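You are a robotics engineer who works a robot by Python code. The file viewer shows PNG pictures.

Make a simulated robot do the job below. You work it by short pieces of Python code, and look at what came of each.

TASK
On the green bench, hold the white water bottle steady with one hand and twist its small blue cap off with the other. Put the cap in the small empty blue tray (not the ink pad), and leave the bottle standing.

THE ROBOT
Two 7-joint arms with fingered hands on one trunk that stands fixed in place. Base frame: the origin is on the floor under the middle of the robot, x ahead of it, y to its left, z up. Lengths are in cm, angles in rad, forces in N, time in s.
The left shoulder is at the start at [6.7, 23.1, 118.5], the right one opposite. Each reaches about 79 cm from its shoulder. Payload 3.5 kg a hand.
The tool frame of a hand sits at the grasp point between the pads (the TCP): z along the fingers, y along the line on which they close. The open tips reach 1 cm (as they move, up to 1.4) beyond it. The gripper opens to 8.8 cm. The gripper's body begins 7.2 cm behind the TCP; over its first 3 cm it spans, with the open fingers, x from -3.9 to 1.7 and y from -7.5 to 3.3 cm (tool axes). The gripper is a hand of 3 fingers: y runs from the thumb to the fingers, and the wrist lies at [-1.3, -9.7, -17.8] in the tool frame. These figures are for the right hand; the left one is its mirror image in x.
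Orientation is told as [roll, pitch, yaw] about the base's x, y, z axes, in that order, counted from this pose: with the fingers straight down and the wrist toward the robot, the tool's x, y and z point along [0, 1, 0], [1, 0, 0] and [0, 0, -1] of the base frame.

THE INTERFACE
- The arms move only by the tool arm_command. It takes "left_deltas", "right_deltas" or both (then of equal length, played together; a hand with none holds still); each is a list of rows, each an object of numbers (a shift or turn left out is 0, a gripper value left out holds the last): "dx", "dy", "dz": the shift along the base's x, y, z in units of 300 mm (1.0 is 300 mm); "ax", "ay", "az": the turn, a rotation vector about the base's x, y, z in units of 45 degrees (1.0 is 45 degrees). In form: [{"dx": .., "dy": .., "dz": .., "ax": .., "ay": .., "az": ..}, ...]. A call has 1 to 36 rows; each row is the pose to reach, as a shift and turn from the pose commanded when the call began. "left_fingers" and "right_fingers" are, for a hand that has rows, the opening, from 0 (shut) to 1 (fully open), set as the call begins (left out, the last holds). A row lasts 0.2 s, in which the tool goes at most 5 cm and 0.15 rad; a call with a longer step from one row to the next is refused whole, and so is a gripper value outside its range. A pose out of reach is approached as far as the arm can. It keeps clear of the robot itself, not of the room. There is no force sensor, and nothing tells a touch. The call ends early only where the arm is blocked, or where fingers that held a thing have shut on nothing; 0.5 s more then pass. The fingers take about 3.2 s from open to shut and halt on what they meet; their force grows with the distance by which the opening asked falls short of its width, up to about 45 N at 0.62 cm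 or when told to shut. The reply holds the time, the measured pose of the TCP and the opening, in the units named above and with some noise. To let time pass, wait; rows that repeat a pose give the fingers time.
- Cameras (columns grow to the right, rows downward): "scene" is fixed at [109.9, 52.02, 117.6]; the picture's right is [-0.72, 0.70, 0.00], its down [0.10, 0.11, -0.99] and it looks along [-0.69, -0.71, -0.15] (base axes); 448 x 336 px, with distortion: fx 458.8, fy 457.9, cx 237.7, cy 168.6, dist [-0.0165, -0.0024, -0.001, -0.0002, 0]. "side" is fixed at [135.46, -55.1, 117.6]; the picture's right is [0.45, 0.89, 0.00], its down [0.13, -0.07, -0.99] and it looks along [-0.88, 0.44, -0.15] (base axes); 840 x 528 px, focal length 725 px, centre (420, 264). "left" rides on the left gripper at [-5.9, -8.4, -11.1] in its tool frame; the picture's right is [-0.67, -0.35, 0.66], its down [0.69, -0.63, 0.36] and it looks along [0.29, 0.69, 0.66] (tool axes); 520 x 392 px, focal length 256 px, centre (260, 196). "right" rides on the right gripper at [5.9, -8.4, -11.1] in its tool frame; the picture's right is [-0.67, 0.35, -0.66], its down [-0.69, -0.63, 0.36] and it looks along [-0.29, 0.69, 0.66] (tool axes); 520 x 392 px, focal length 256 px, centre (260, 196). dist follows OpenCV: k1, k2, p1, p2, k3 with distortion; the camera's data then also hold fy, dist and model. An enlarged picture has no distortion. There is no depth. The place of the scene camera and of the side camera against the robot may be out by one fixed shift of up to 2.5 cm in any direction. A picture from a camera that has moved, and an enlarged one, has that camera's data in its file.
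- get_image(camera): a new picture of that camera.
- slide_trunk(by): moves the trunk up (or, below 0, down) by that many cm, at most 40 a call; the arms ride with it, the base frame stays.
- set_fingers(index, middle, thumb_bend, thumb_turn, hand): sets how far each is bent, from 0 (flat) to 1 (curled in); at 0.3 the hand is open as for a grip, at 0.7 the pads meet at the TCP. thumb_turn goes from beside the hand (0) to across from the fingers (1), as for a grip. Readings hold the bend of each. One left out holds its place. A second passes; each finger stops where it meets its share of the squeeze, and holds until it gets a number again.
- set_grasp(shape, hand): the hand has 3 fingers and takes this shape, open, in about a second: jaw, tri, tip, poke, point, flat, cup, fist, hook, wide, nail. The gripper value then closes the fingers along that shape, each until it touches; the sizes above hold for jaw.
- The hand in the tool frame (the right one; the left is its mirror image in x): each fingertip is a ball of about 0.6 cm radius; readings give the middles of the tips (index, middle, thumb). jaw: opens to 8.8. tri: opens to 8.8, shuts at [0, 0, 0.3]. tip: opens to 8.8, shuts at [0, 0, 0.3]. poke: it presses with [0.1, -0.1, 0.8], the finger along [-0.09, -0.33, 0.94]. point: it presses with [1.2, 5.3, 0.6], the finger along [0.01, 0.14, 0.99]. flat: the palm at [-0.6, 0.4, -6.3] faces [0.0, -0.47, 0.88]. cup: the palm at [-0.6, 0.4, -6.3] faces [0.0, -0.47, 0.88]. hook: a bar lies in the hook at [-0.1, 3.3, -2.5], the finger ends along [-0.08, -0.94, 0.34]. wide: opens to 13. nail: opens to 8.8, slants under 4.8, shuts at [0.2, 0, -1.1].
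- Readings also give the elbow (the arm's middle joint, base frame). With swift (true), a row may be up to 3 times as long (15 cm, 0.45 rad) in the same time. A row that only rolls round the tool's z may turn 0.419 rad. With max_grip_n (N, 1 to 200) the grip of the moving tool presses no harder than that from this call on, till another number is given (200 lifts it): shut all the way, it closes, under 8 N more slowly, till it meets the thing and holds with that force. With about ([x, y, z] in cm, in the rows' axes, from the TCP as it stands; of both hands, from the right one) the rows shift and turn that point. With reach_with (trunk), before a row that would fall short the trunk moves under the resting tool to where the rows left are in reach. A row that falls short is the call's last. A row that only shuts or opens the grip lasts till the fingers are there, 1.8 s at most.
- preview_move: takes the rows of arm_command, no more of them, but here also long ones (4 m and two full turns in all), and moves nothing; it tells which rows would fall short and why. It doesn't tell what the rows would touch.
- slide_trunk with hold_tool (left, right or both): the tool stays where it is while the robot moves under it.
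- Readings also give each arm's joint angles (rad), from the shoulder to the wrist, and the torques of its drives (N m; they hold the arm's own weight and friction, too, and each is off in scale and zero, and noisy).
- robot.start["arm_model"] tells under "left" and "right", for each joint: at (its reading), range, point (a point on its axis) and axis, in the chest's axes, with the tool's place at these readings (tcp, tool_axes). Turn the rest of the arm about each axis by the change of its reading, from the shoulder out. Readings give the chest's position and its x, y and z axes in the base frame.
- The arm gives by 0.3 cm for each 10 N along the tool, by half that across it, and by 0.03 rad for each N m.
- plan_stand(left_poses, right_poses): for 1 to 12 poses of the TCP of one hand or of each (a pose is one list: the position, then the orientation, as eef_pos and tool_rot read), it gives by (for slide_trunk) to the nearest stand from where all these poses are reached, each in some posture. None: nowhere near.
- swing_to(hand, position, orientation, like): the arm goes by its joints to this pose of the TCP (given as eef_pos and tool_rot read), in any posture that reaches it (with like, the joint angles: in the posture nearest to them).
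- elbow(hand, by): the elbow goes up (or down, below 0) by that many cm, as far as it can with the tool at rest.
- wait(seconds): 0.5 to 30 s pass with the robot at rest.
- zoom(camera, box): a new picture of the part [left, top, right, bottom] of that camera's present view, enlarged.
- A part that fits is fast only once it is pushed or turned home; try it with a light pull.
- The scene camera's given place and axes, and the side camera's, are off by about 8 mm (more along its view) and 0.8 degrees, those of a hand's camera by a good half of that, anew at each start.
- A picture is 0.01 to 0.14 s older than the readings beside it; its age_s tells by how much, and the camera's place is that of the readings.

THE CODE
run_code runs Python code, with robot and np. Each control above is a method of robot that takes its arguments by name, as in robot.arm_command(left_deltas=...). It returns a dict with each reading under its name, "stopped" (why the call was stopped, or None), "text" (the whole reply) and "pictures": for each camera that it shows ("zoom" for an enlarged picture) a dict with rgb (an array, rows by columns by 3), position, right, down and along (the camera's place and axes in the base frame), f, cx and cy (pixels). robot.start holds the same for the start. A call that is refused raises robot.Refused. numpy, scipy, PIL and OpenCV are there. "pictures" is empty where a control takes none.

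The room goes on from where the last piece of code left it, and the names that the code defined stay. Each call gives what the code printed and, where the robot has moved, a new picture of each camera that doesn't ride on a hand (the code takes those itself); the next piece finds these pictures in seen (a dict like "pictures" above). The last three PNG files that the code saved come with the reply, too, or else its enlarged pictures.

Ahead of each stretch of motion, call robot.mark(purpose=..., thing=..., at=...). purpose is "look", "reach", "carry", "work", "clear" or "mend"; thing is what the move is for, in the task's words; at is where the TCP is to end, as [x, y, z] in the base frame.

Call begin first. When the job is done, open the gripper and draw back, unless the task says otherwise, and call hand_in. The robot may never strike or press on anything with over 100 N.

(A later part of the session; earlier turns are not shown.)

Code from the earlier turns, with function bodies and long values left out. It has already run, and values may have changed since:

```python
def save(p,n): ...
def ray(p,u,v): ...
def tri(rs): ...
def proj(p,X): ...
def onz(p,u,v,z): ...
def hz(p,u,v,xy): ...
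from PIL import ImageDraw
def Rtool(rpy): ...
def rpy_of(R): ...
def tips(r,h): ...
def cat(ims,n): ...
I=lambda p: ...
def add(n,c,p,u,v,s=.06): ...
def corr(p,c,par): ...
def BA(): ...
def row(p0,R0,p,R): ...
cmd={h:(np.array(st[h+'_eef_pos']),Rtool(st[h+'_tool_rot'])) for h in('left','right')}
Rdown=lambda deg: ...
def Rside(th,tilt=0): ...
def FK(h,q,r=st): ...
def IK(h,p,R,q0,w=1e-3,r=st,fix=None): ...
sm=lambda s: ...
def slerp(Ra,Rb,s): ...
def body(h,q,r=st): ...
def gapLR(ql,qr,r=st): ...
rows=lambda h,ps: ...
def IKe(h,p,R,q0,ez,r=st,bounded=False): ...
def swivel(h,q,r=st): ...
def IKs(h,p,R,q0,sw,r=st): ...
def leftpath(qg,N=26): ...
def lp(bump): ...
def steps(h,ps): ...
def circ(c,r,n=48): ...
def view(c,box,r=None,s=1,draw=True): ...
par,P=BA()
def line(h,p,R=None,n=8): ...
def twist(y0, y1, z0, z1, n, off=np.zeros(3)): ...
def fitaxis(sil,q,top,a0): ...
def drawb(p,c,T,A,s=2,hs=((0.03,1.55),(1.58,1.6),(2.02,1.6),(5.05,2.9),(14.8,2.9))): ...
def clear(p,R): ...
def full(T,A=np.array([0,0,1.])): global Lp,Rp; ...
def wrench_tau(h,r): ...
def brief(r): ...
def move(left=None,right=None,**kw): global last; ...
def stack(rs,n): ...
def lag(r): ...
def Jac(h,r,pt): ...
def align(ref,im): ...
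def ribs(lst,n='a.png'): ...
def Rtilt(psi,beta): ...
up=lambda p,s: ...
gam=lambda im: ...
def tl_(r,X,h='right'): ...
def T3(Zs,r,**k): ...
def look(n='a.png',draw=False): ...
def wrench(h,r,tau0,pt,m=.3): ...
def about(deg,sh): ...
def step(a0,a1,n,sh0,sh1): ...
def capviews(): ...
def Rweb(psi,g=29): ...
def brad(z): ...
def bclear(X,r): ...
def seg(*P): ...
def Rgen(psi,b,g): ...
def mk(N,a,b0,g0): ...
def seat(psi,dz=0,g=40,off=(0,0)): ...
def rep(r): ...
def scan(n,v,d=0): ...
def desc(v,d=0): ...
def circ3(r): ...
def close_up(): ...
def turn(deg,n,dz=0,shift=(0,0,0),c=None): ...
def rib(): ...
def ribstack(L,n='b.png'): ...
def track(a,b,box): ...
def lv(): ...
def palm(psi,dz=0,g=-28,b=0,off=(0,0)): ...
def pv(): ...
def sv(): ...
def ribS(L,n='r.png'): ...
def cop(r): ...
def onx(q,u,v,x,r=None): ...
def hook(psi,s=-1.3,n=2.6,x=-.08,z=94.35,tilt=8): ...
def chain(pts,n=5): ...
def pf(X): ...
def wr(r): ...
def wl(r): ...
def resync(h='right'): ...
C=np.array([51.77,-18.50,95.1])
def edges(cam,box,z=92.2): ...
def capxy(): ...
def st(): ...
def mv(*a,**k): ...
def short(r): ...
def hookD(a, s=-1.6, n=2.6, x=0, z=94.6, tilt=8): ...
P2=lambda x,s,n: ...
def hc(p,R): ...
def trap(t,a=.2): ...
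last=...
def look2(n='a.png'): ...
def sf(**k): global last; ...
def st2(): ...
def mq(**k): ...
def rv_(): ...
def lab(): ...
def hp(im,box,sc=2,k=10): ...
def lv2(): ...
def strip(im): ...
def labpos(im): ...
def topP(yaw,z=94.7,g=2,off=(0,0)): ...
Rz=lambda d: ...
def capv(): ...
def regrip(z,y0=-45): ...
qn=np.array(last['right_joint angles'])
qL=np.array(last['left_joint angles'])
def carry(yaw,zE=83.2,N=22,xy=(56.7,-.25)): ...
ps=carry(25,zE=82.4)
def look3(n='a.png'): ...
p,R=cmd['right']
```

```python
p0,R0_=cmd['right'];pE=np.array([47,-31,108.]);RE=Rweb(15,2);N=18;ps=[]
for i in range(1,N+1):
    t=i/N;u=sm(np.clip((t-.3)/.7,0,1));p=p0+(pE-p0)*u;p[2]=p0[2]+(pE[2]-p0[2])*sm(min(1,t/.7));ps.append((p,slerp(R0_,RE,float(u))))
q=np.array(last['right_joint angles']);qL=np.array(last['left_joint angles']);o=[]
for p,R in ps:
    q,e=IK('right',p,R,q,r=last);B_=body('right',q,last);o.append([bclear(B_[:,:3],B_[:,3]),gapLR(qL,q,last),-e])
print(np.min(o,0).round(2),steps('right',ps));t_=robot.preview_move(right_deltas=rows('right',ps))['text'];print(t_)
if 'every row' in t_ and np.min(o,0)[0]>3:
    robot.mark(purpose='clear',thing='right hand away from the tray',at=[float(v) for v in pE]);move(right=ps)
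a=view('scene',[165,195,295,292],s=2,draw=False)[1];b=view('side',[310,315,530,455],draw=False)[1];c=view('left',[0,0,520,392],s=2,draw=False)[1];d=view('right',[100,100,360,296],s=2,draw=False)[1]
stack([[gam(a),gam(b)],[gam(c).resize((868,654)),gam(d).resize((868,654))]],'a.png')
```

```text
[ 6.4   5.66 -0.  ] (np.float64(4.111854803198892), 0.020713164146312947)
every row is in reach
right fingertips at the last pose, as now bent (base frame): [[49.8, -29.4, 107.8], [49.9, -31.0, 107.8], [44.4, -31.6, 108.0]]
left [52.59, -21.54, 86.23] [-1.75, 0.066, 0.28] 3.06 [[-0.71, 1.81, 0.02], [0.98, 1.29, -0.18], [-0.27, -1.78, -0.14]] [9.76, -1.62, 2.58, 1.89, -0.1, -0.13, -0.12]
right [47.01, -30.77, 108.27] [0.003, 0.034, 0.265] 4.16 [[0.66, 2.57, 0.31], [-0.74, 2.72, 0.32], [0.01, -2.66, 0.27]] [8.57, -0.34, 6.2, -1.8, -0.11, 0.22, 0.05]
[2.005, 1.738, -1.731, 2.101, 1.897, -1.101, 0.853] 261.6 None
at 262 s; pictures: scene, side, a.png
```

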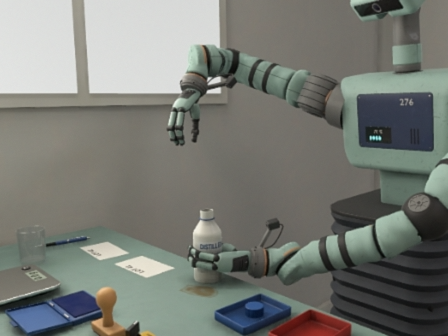

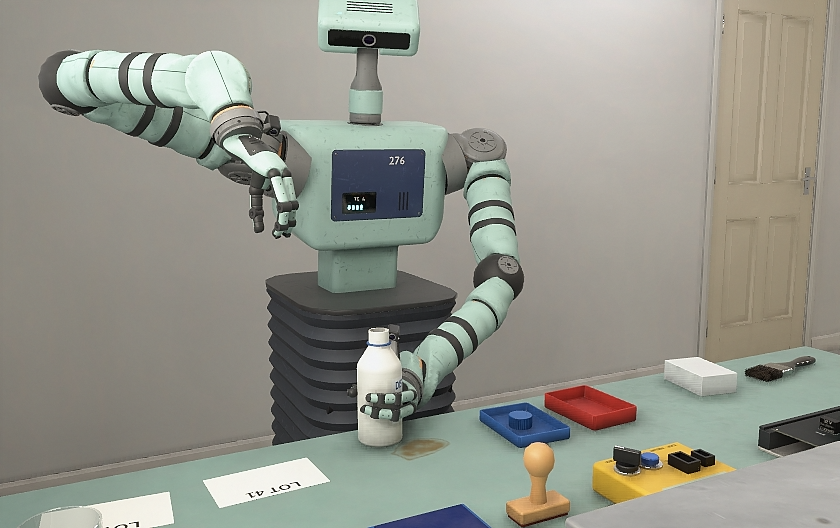

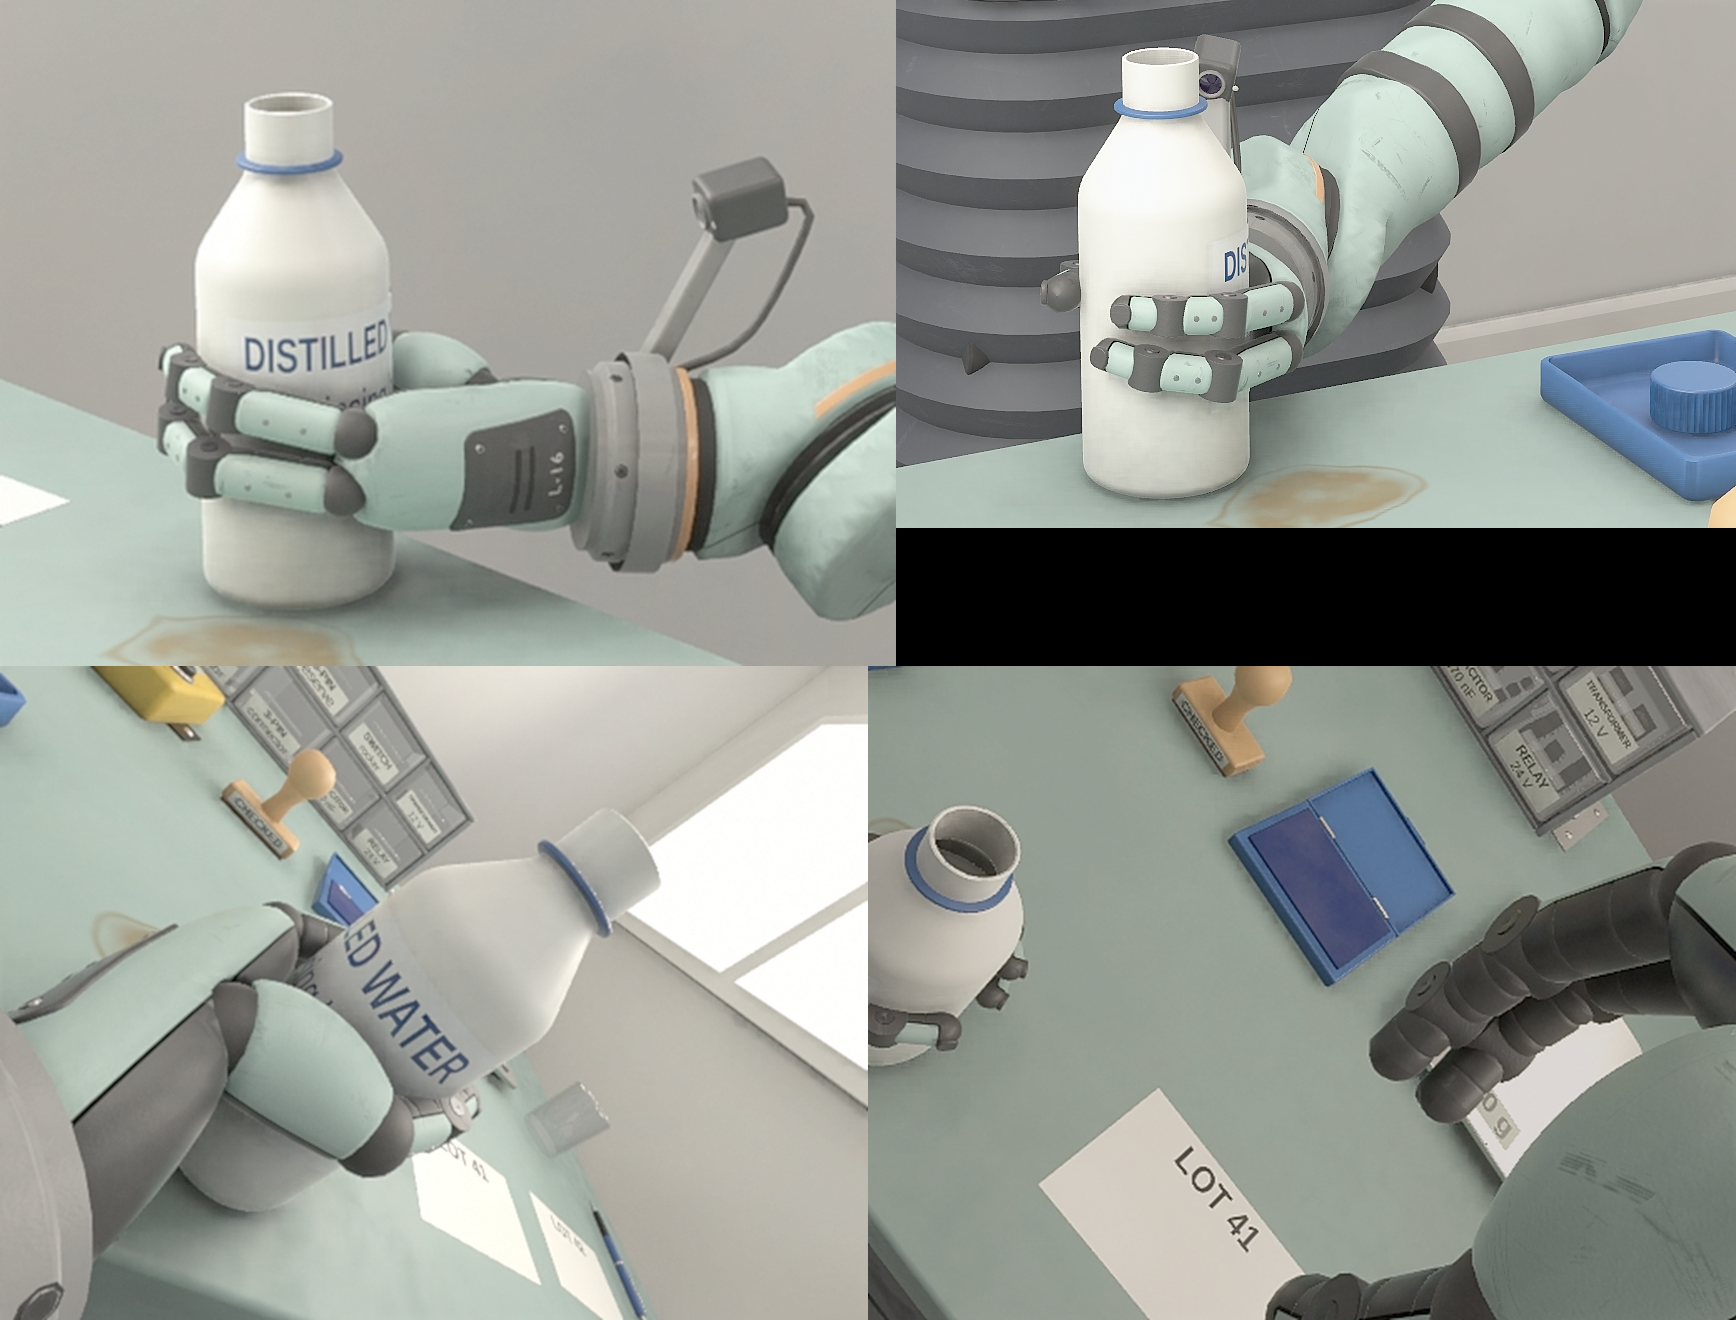

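```python
pL0,RL0=cmd['left'];dh=-RL0[:,2].copy();dh[2]=0;dh/=np.linalg.norm(dh)
pLE=pL0+dh*17+[0,0,9]
robot.mark(purpose='clear',thing='let go of the white water bottle',at=[float(v) for v in pLE])
move(left=[cmd['left']],left_fingers=1)
N=14;psL=[]
for i in range(1,N+1):
    t=i/N;psL.append((pL0+dh*17*sm(t)+np.array([0,0,1.5*sm(t)+7.5*sm(np.clip((t-.2)/.8,0,1))]),RL0))
print(steps('left',psL),[round(float(clear(*k)),1) for k in psL])
TL=np.array(last['left_fingertips']);print([round(float(bclear(p+TL@R.T,.65)),1) for p,R in psL])
print(robot.preview_move(left_deltas=rows('left',psL))['text'])
a=view('scene',[165,195,295,292],s=2,draw=False)[1];b=view('side',[310,315,530,455],draw=False)[1];c=view('left',[0,0,520,392],s=2,draw=False)[1];d=view('right',[0,100,260,296],s=2,draw=False)[1]
stack([[gam(a),gam(b)],[gam(c).resize((868,654)),gam(d).resize((868,654))]],'a.png')
```

```text
left [52.58, -21.51, 86.18] [-1.751, 0.065, 0.279] 8.45 [[-0.49, 4.85, 0.16], [1.05, 5.02, 0.3], [0.06, -5.02, 0.12]] [11.72, -2.49, 3.27, 2.84, -0.39, -0.48, -0.02]
right [47.03, -30.78, 108.27] [0.003, 0.034, 0.265] 4.16 [[0.66, 2.57, 0.31], [-0.74, 2.72, 0.32], [0.01, -2.66, 0.27]] [8.64, -1.3, 6.27, -2.28, -0.09, 0.33, 0.04]
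[2.007, 1.738, -1.731, 2.103, 1.897, -1.101, 0.855] 263.7 None
Traceback (most recent call last):
  File "code155", line 8, in <module>
    print(steps('left',psL),[round(float(clear(*k)),1) for k in psL])
                                         ~~~~~^^^^
  File "code29", line 4, in clear
    X=p+np.vstack([ring(*k) for k in rings])@R.T
                   ~~~~^^^^
TypeError: 'numpy.ndarray' object is not callable
at 264 s; pictures: scene, side
```

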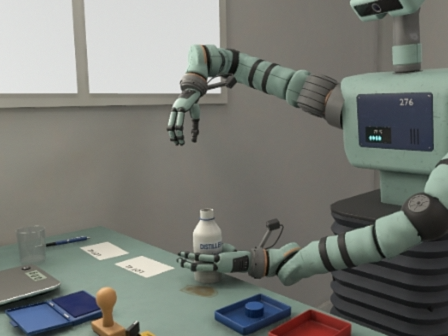

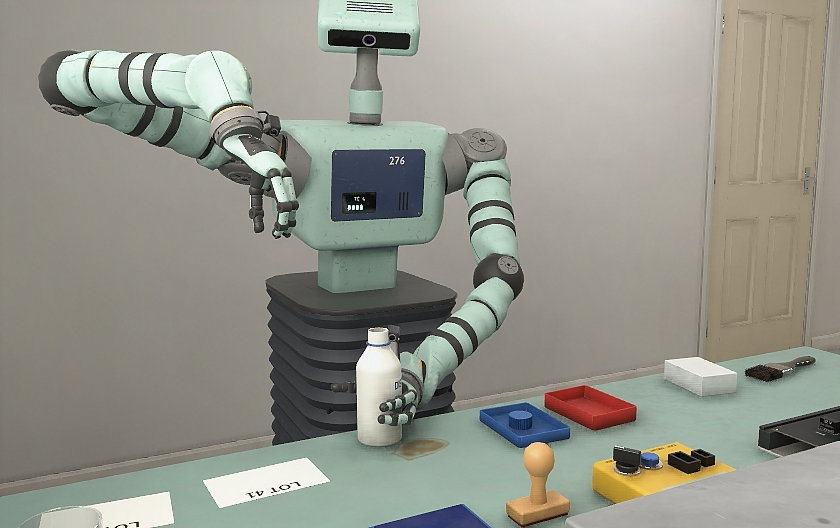

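```python
print(steps('left',psL))
TL=np.array(last['left_fingertips']);print([round(float(bclear(p+TL@R.T,.65)),1) for p,R in psL])
print(robot.preview_move(left_deltas=rows('left',psL))['text'])
q=np.array(last['left_joint angles'])
for p,R in psL[::3]+psL[-1:]:
    q,e=IK('left',p,R,q,r=last);print(p.round(1),q.round(2),FK('left',q,last)[2][[3,5]].round(0).tolist())
a=view('scene',[165,195,295,292],s=2,draw=False)[1];b=view('side',[310,315,530,455],draw=False)[1];c=view('left',[0,0,520,392],s=2,draw=False)[1];d=view('right',[0,100,260,296],s=2,draw=False)[1]
stack([[gam(a),gam(b)],[gam(c).resize((868,654)),gam(d).resize((868,654))]],'a.png')
```

```text
(np.float64(2.1358637909041427), 0.0)
[2.1, 1.8, 1.4, 1.3, 1.6, 2.3, 3.4, 4.8, 6.3, 7.9, 9.3, 10.5, 11.2, 11.5]
every row is in reach
left fingertips at the last pose, as now bent (base frame): [[52.4, -3.9, 95.5], [52.5, -4.2, 94.0], [42.9, -6.6, 95.6]]
[ 52.6 -21.2  86.5] [ 0.95 -0.05 -1.33  0.88 -1.16 -0.85 -2.03] [[27.0, 16.0, 95.0], [38.0, -7.0, 83.0]]
[ 51.7 -18.2  87. ] [ 0.88  0.08 -1.28  1.1  -1.14 -0.83 -2.16] [[26.0, 20.0, 94.0], [37.0, -4.0, 83.0]]
[ 50.2 -13.3  89.6] [ 0.81  0.28 -1.24  1.43 -1.02 -0.81 -2.36] [[26.0, 27.0, 93.0], [36.0, 1.0, 86.0]]
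[48.7 -8.3 93. ] [ 0.76  0.47 -1.2   1.71 -0.88 -0.82 -2.51] [[25.0, 32.0, 94.0], [34.0, 5.0, 89.0]]
[47.8 -5.4 95.3] [ 0.75  0.58 -1.18  1.87 -0.8  -0.83 -2.57] [[25.0, 36.0, 95.0], [33.0, 8.0, 91.0]]
[47.7 -5.1 95.5] [ 0.75  0.59 -1.18  1.88 -0.79 -0.84 -2.57] [[25.0, 36.0, 95.0], [33.0, 9.0, 92.0]]
at 264 s; pictures: scene, side, a.png
```

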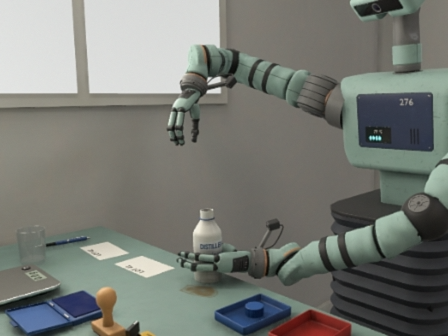

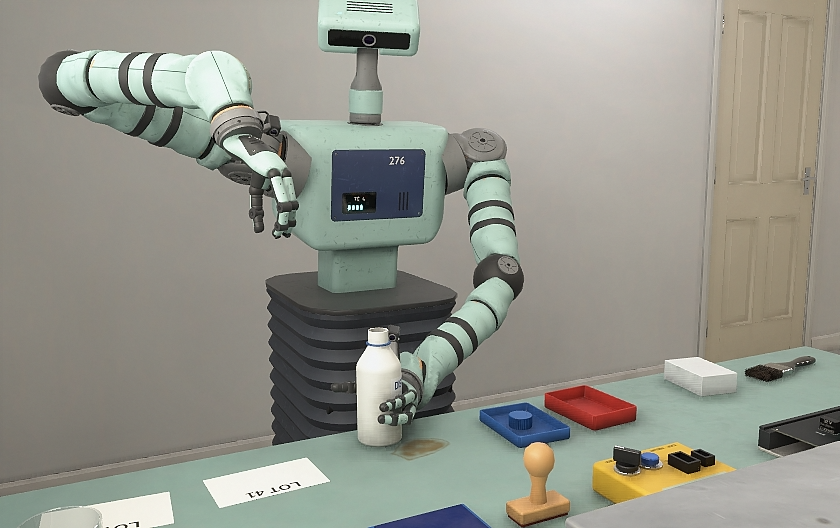

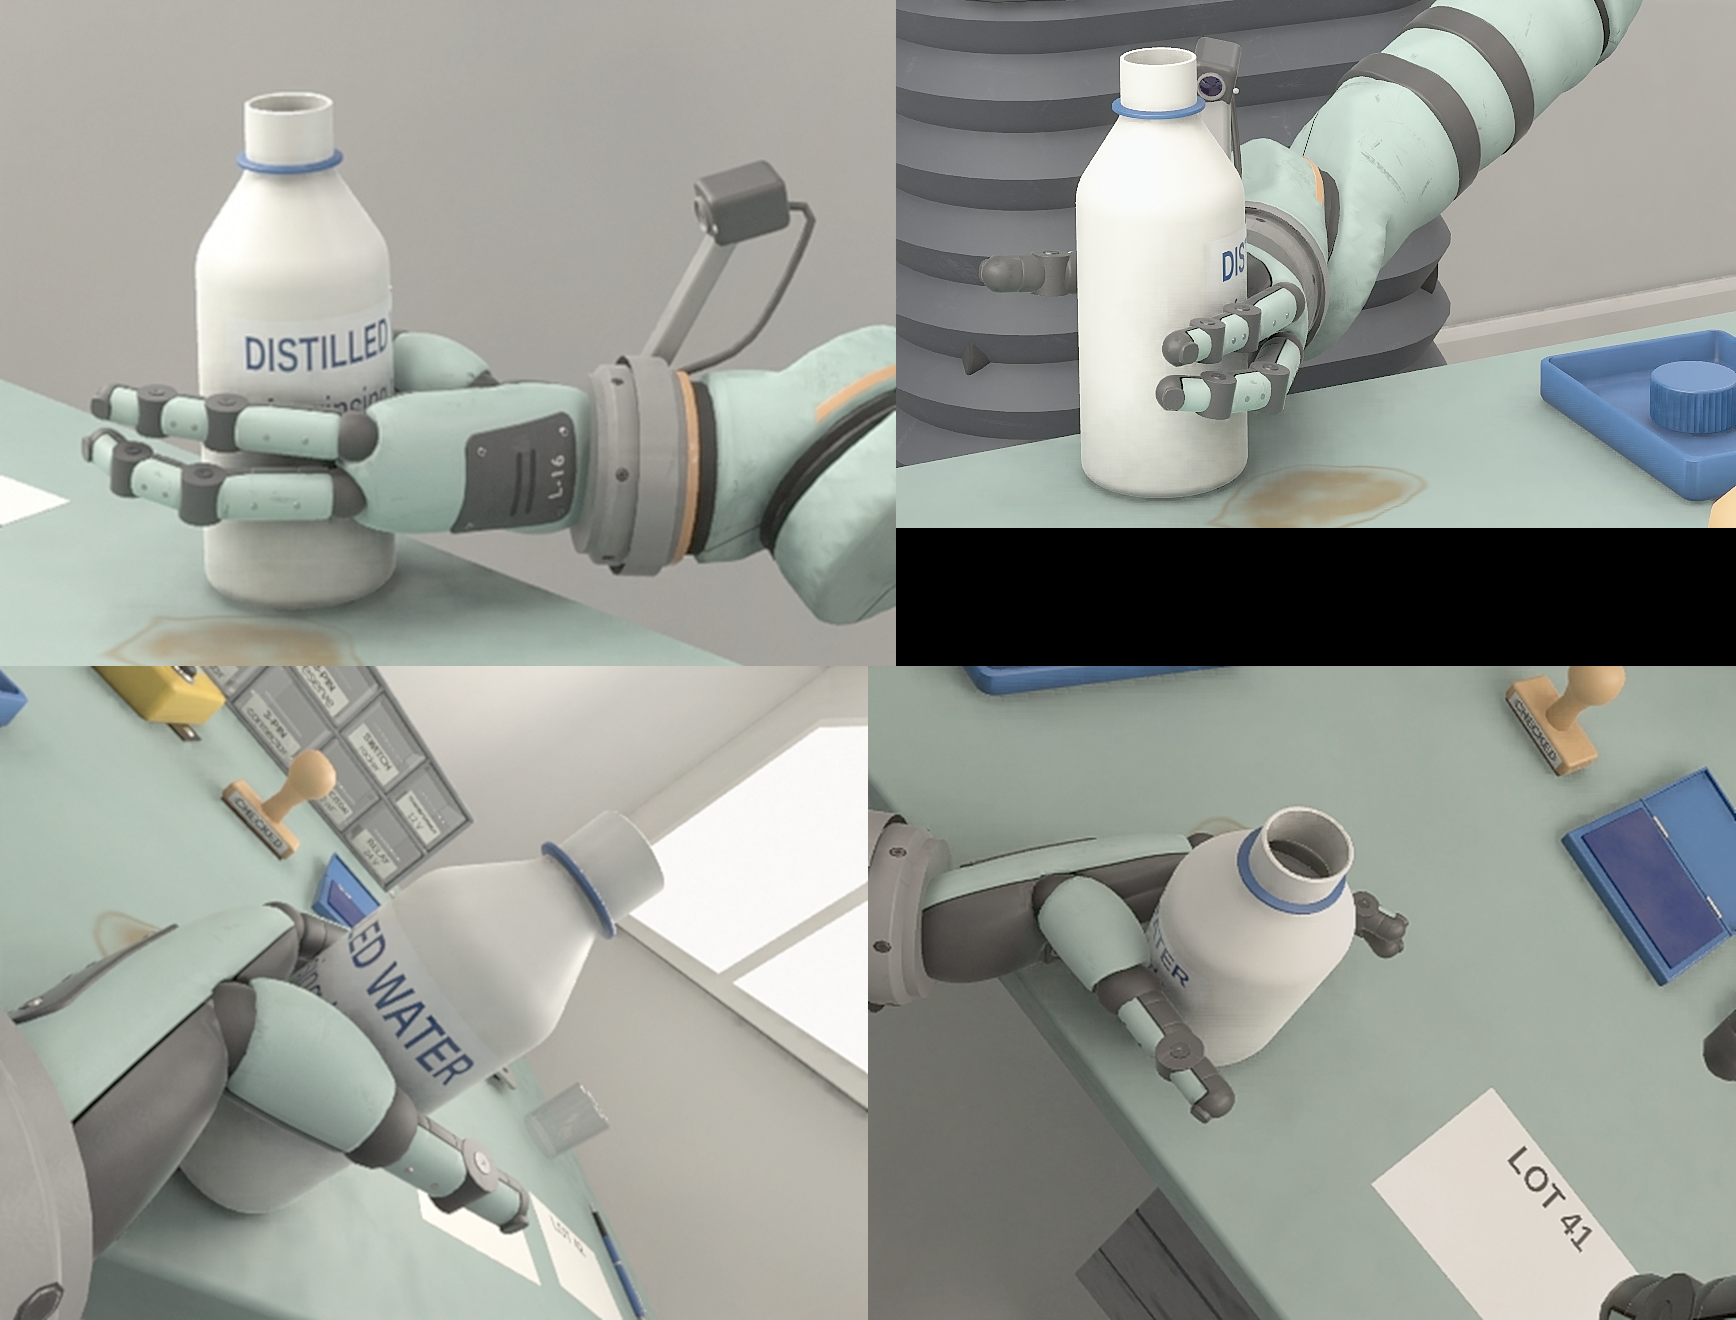

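```python
move(left=psL,right=[cmd['right']]*len(psL),right_fingers=1)
a=view('scene',[150,195,338,336],s=2,draw=False)[1];b=view('side',[335,305,590,465],draw=True)[1];c=view('left',[0,0,520,392],s=2,draw=False)[1];d=view('right',[0,0,390,294],s=2,draw=False)[1]
stack([[gam(a),gam(b)],[gam(c).resize((868,654)),gam(d).resize((868,654))]],'a.png')
now=robot.get_image(camera='side')['pictures']['side'];now2=robot.get_image(camera='scene')['pictures']['scene']
stack([[I(robot.start['pictures']['side']),I(now)],[I(robot.start['pictures']['scene']).resize((840,630)),I(now2).resize((840,630))]],'b.png')
```

```text
left [47.63, -5.15, 95.28] [-1.751, 0.065, 0.279] 8.7 [[-0.49, 4.85, 0.16], [1.05, 5.02, 0.3], [0.06, -5.02, 0.12]] [10.09, 2.93, 4.73, 3.39, -0.56, -0.22, -0.01]
right [47.04, -30.76, 108.26] [0.003, 0.034, 0.265] 8.17 [[0.73, 5.01, 0.19], [-0.7, 4.89, 0.18], [0.06, -5.04, 0.11]] [8.89, -1.29, 5.76, -1.98, -0.1, 0.3, 0.01]
[2.004, 1.74, -1.733, 2.101, 1.895, -1.1, 0.85] 266.9 None
at 269 s; pictures: scene, side, a.png, b.png
```

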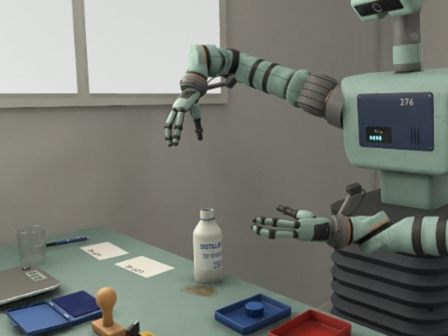

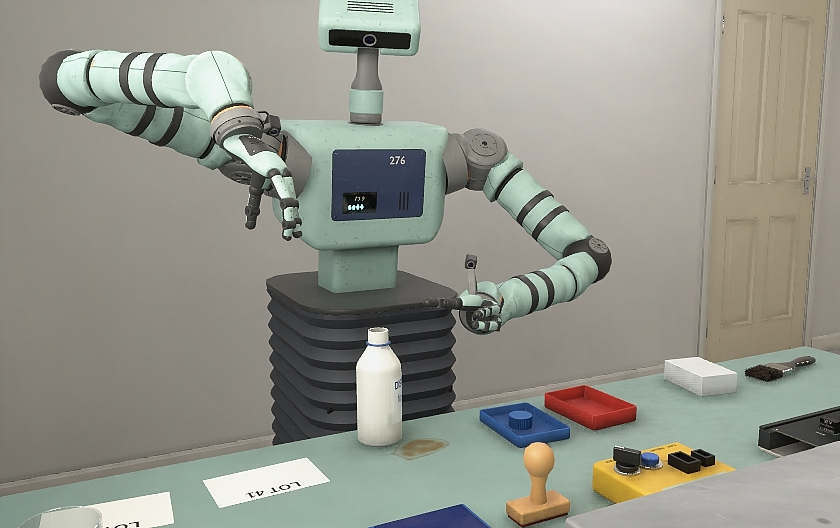

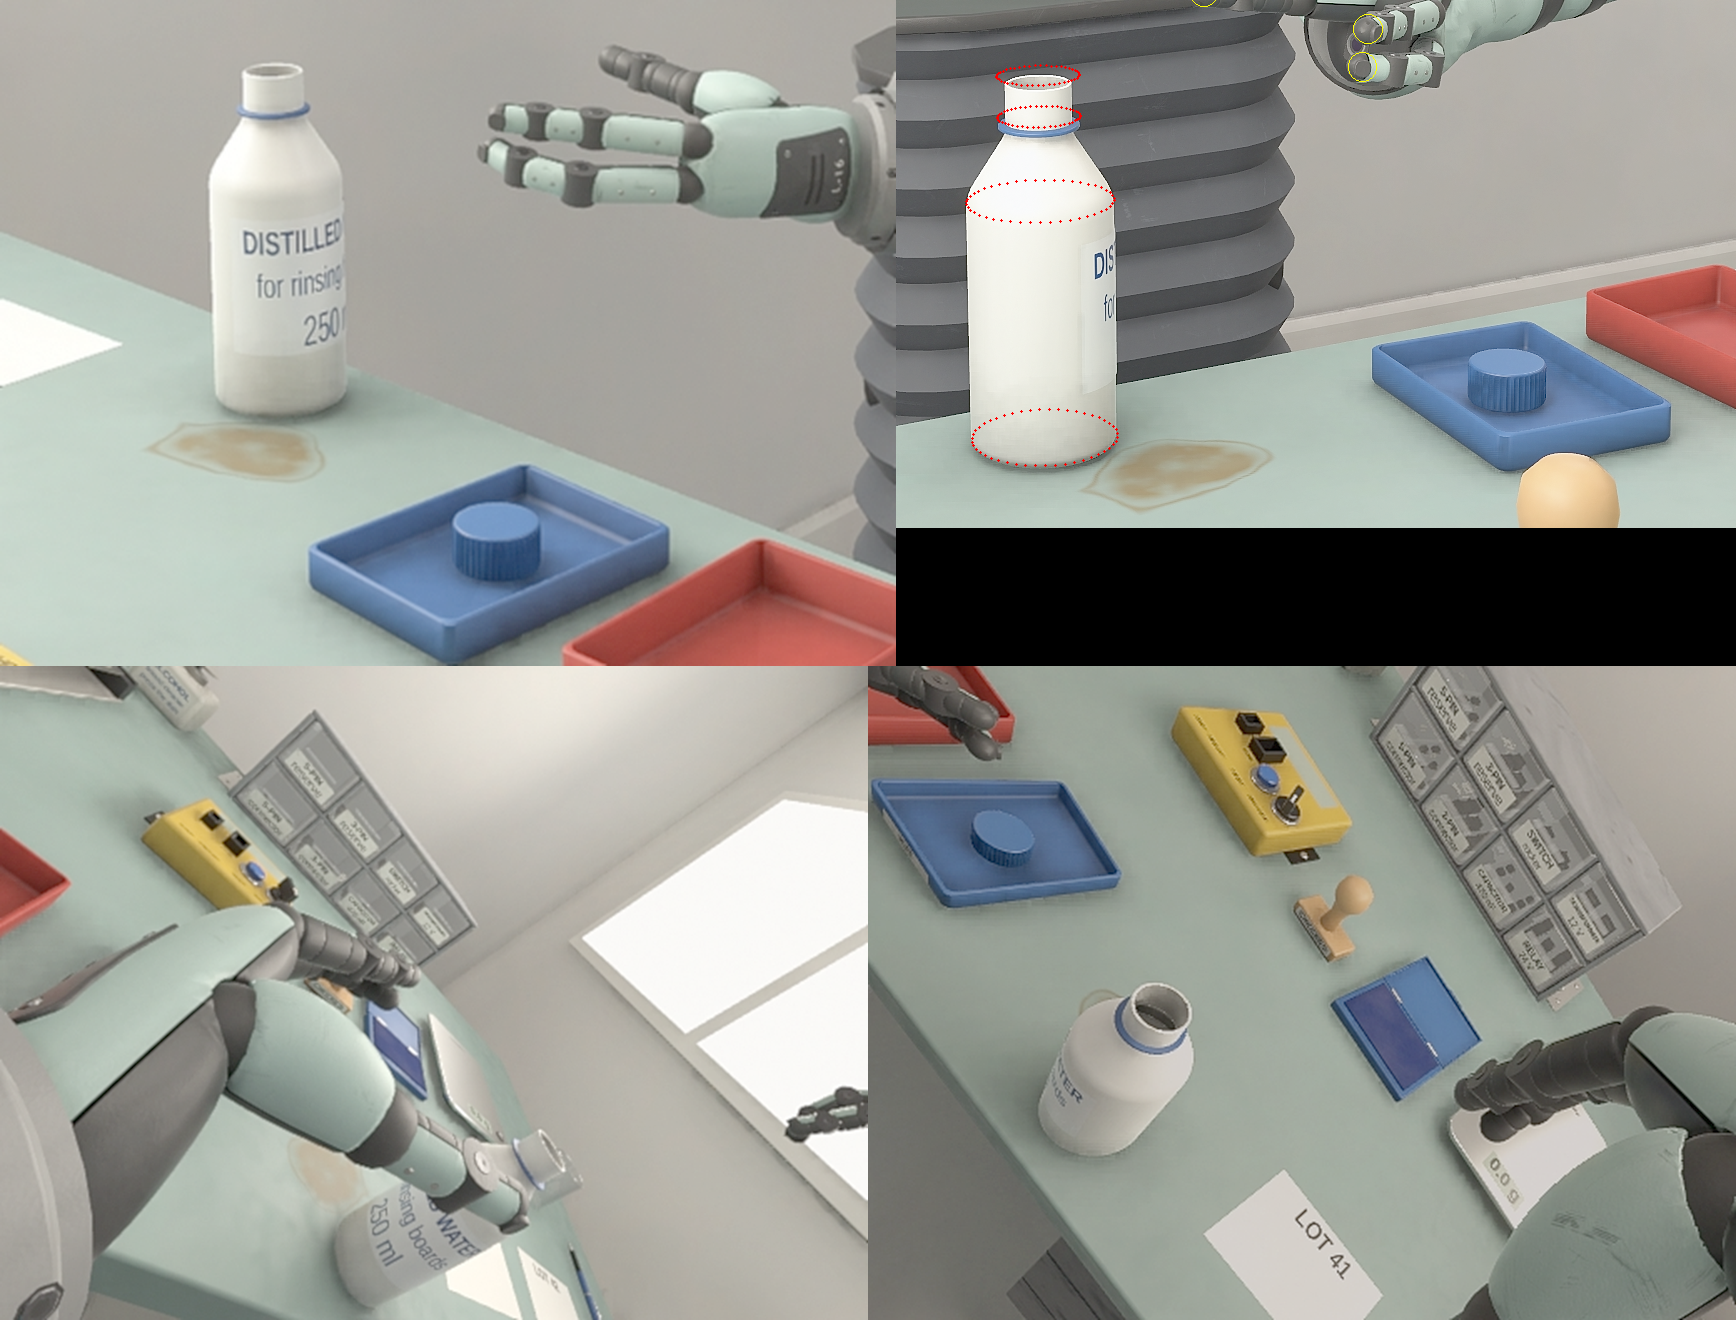

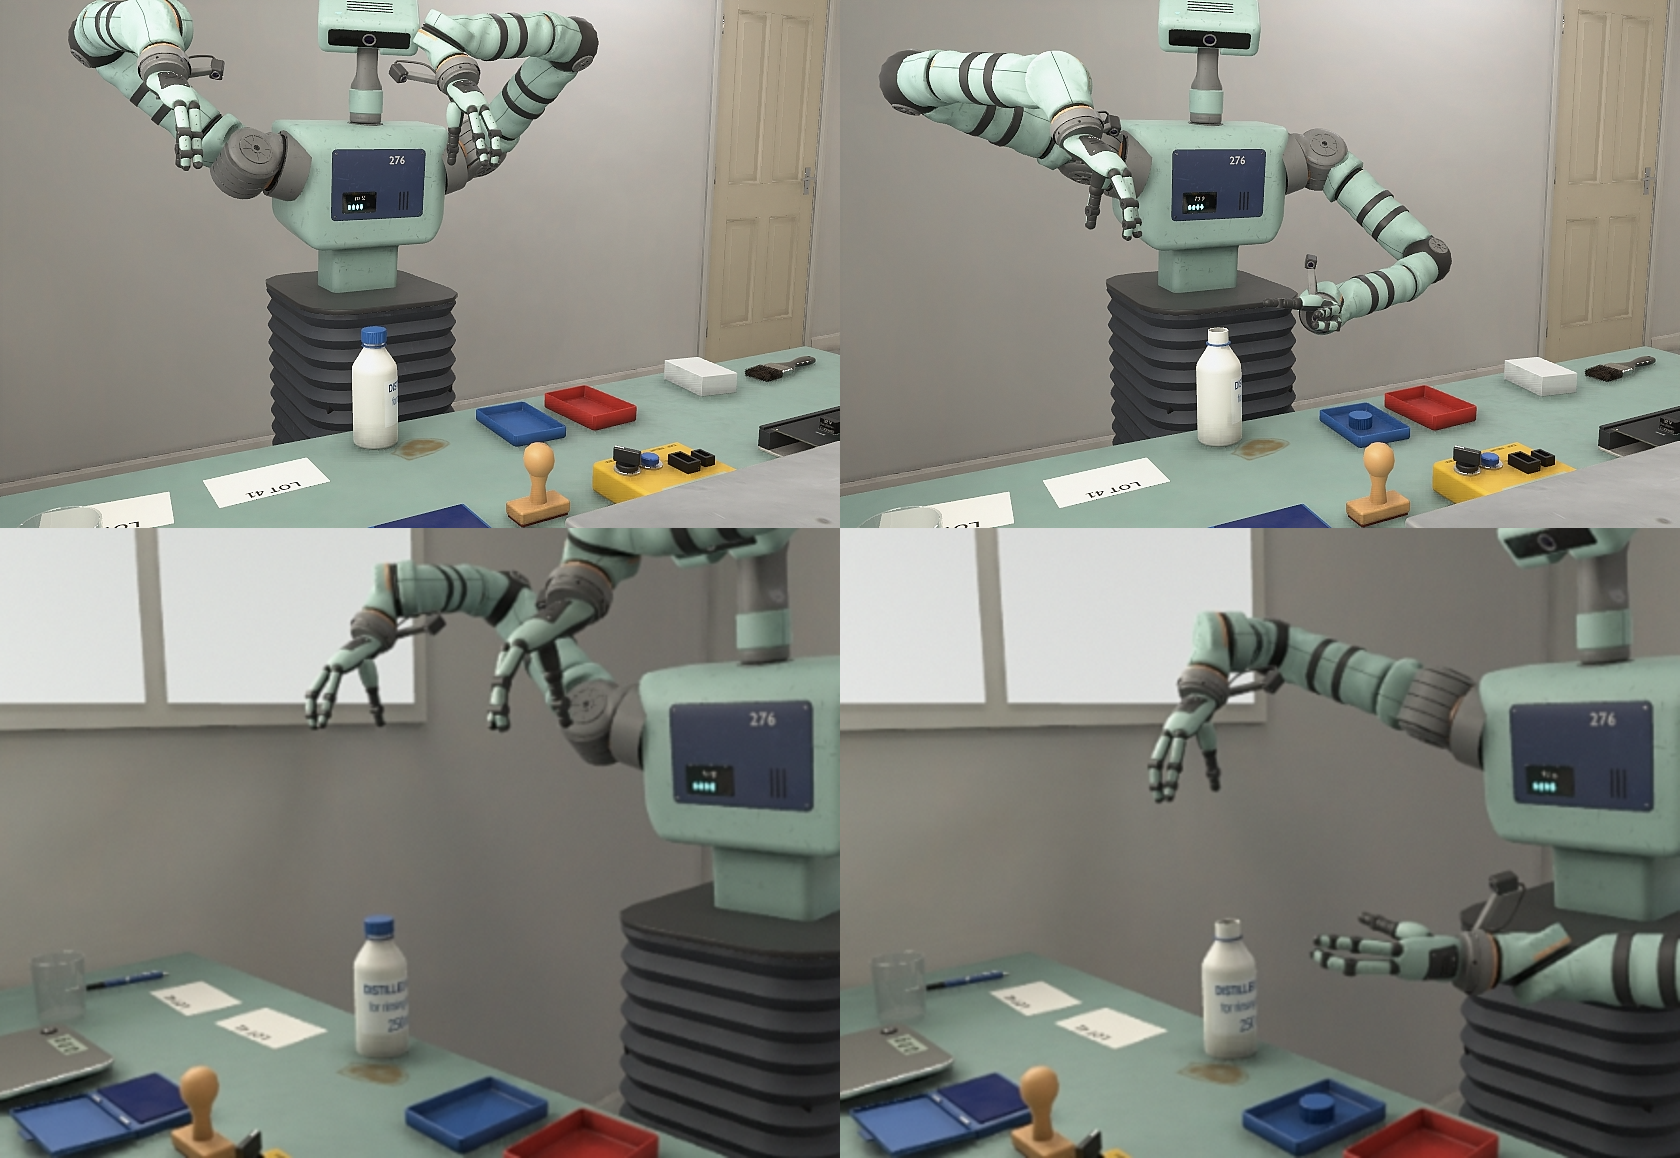

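Request:
hand_in()

```text
Handed in.
```

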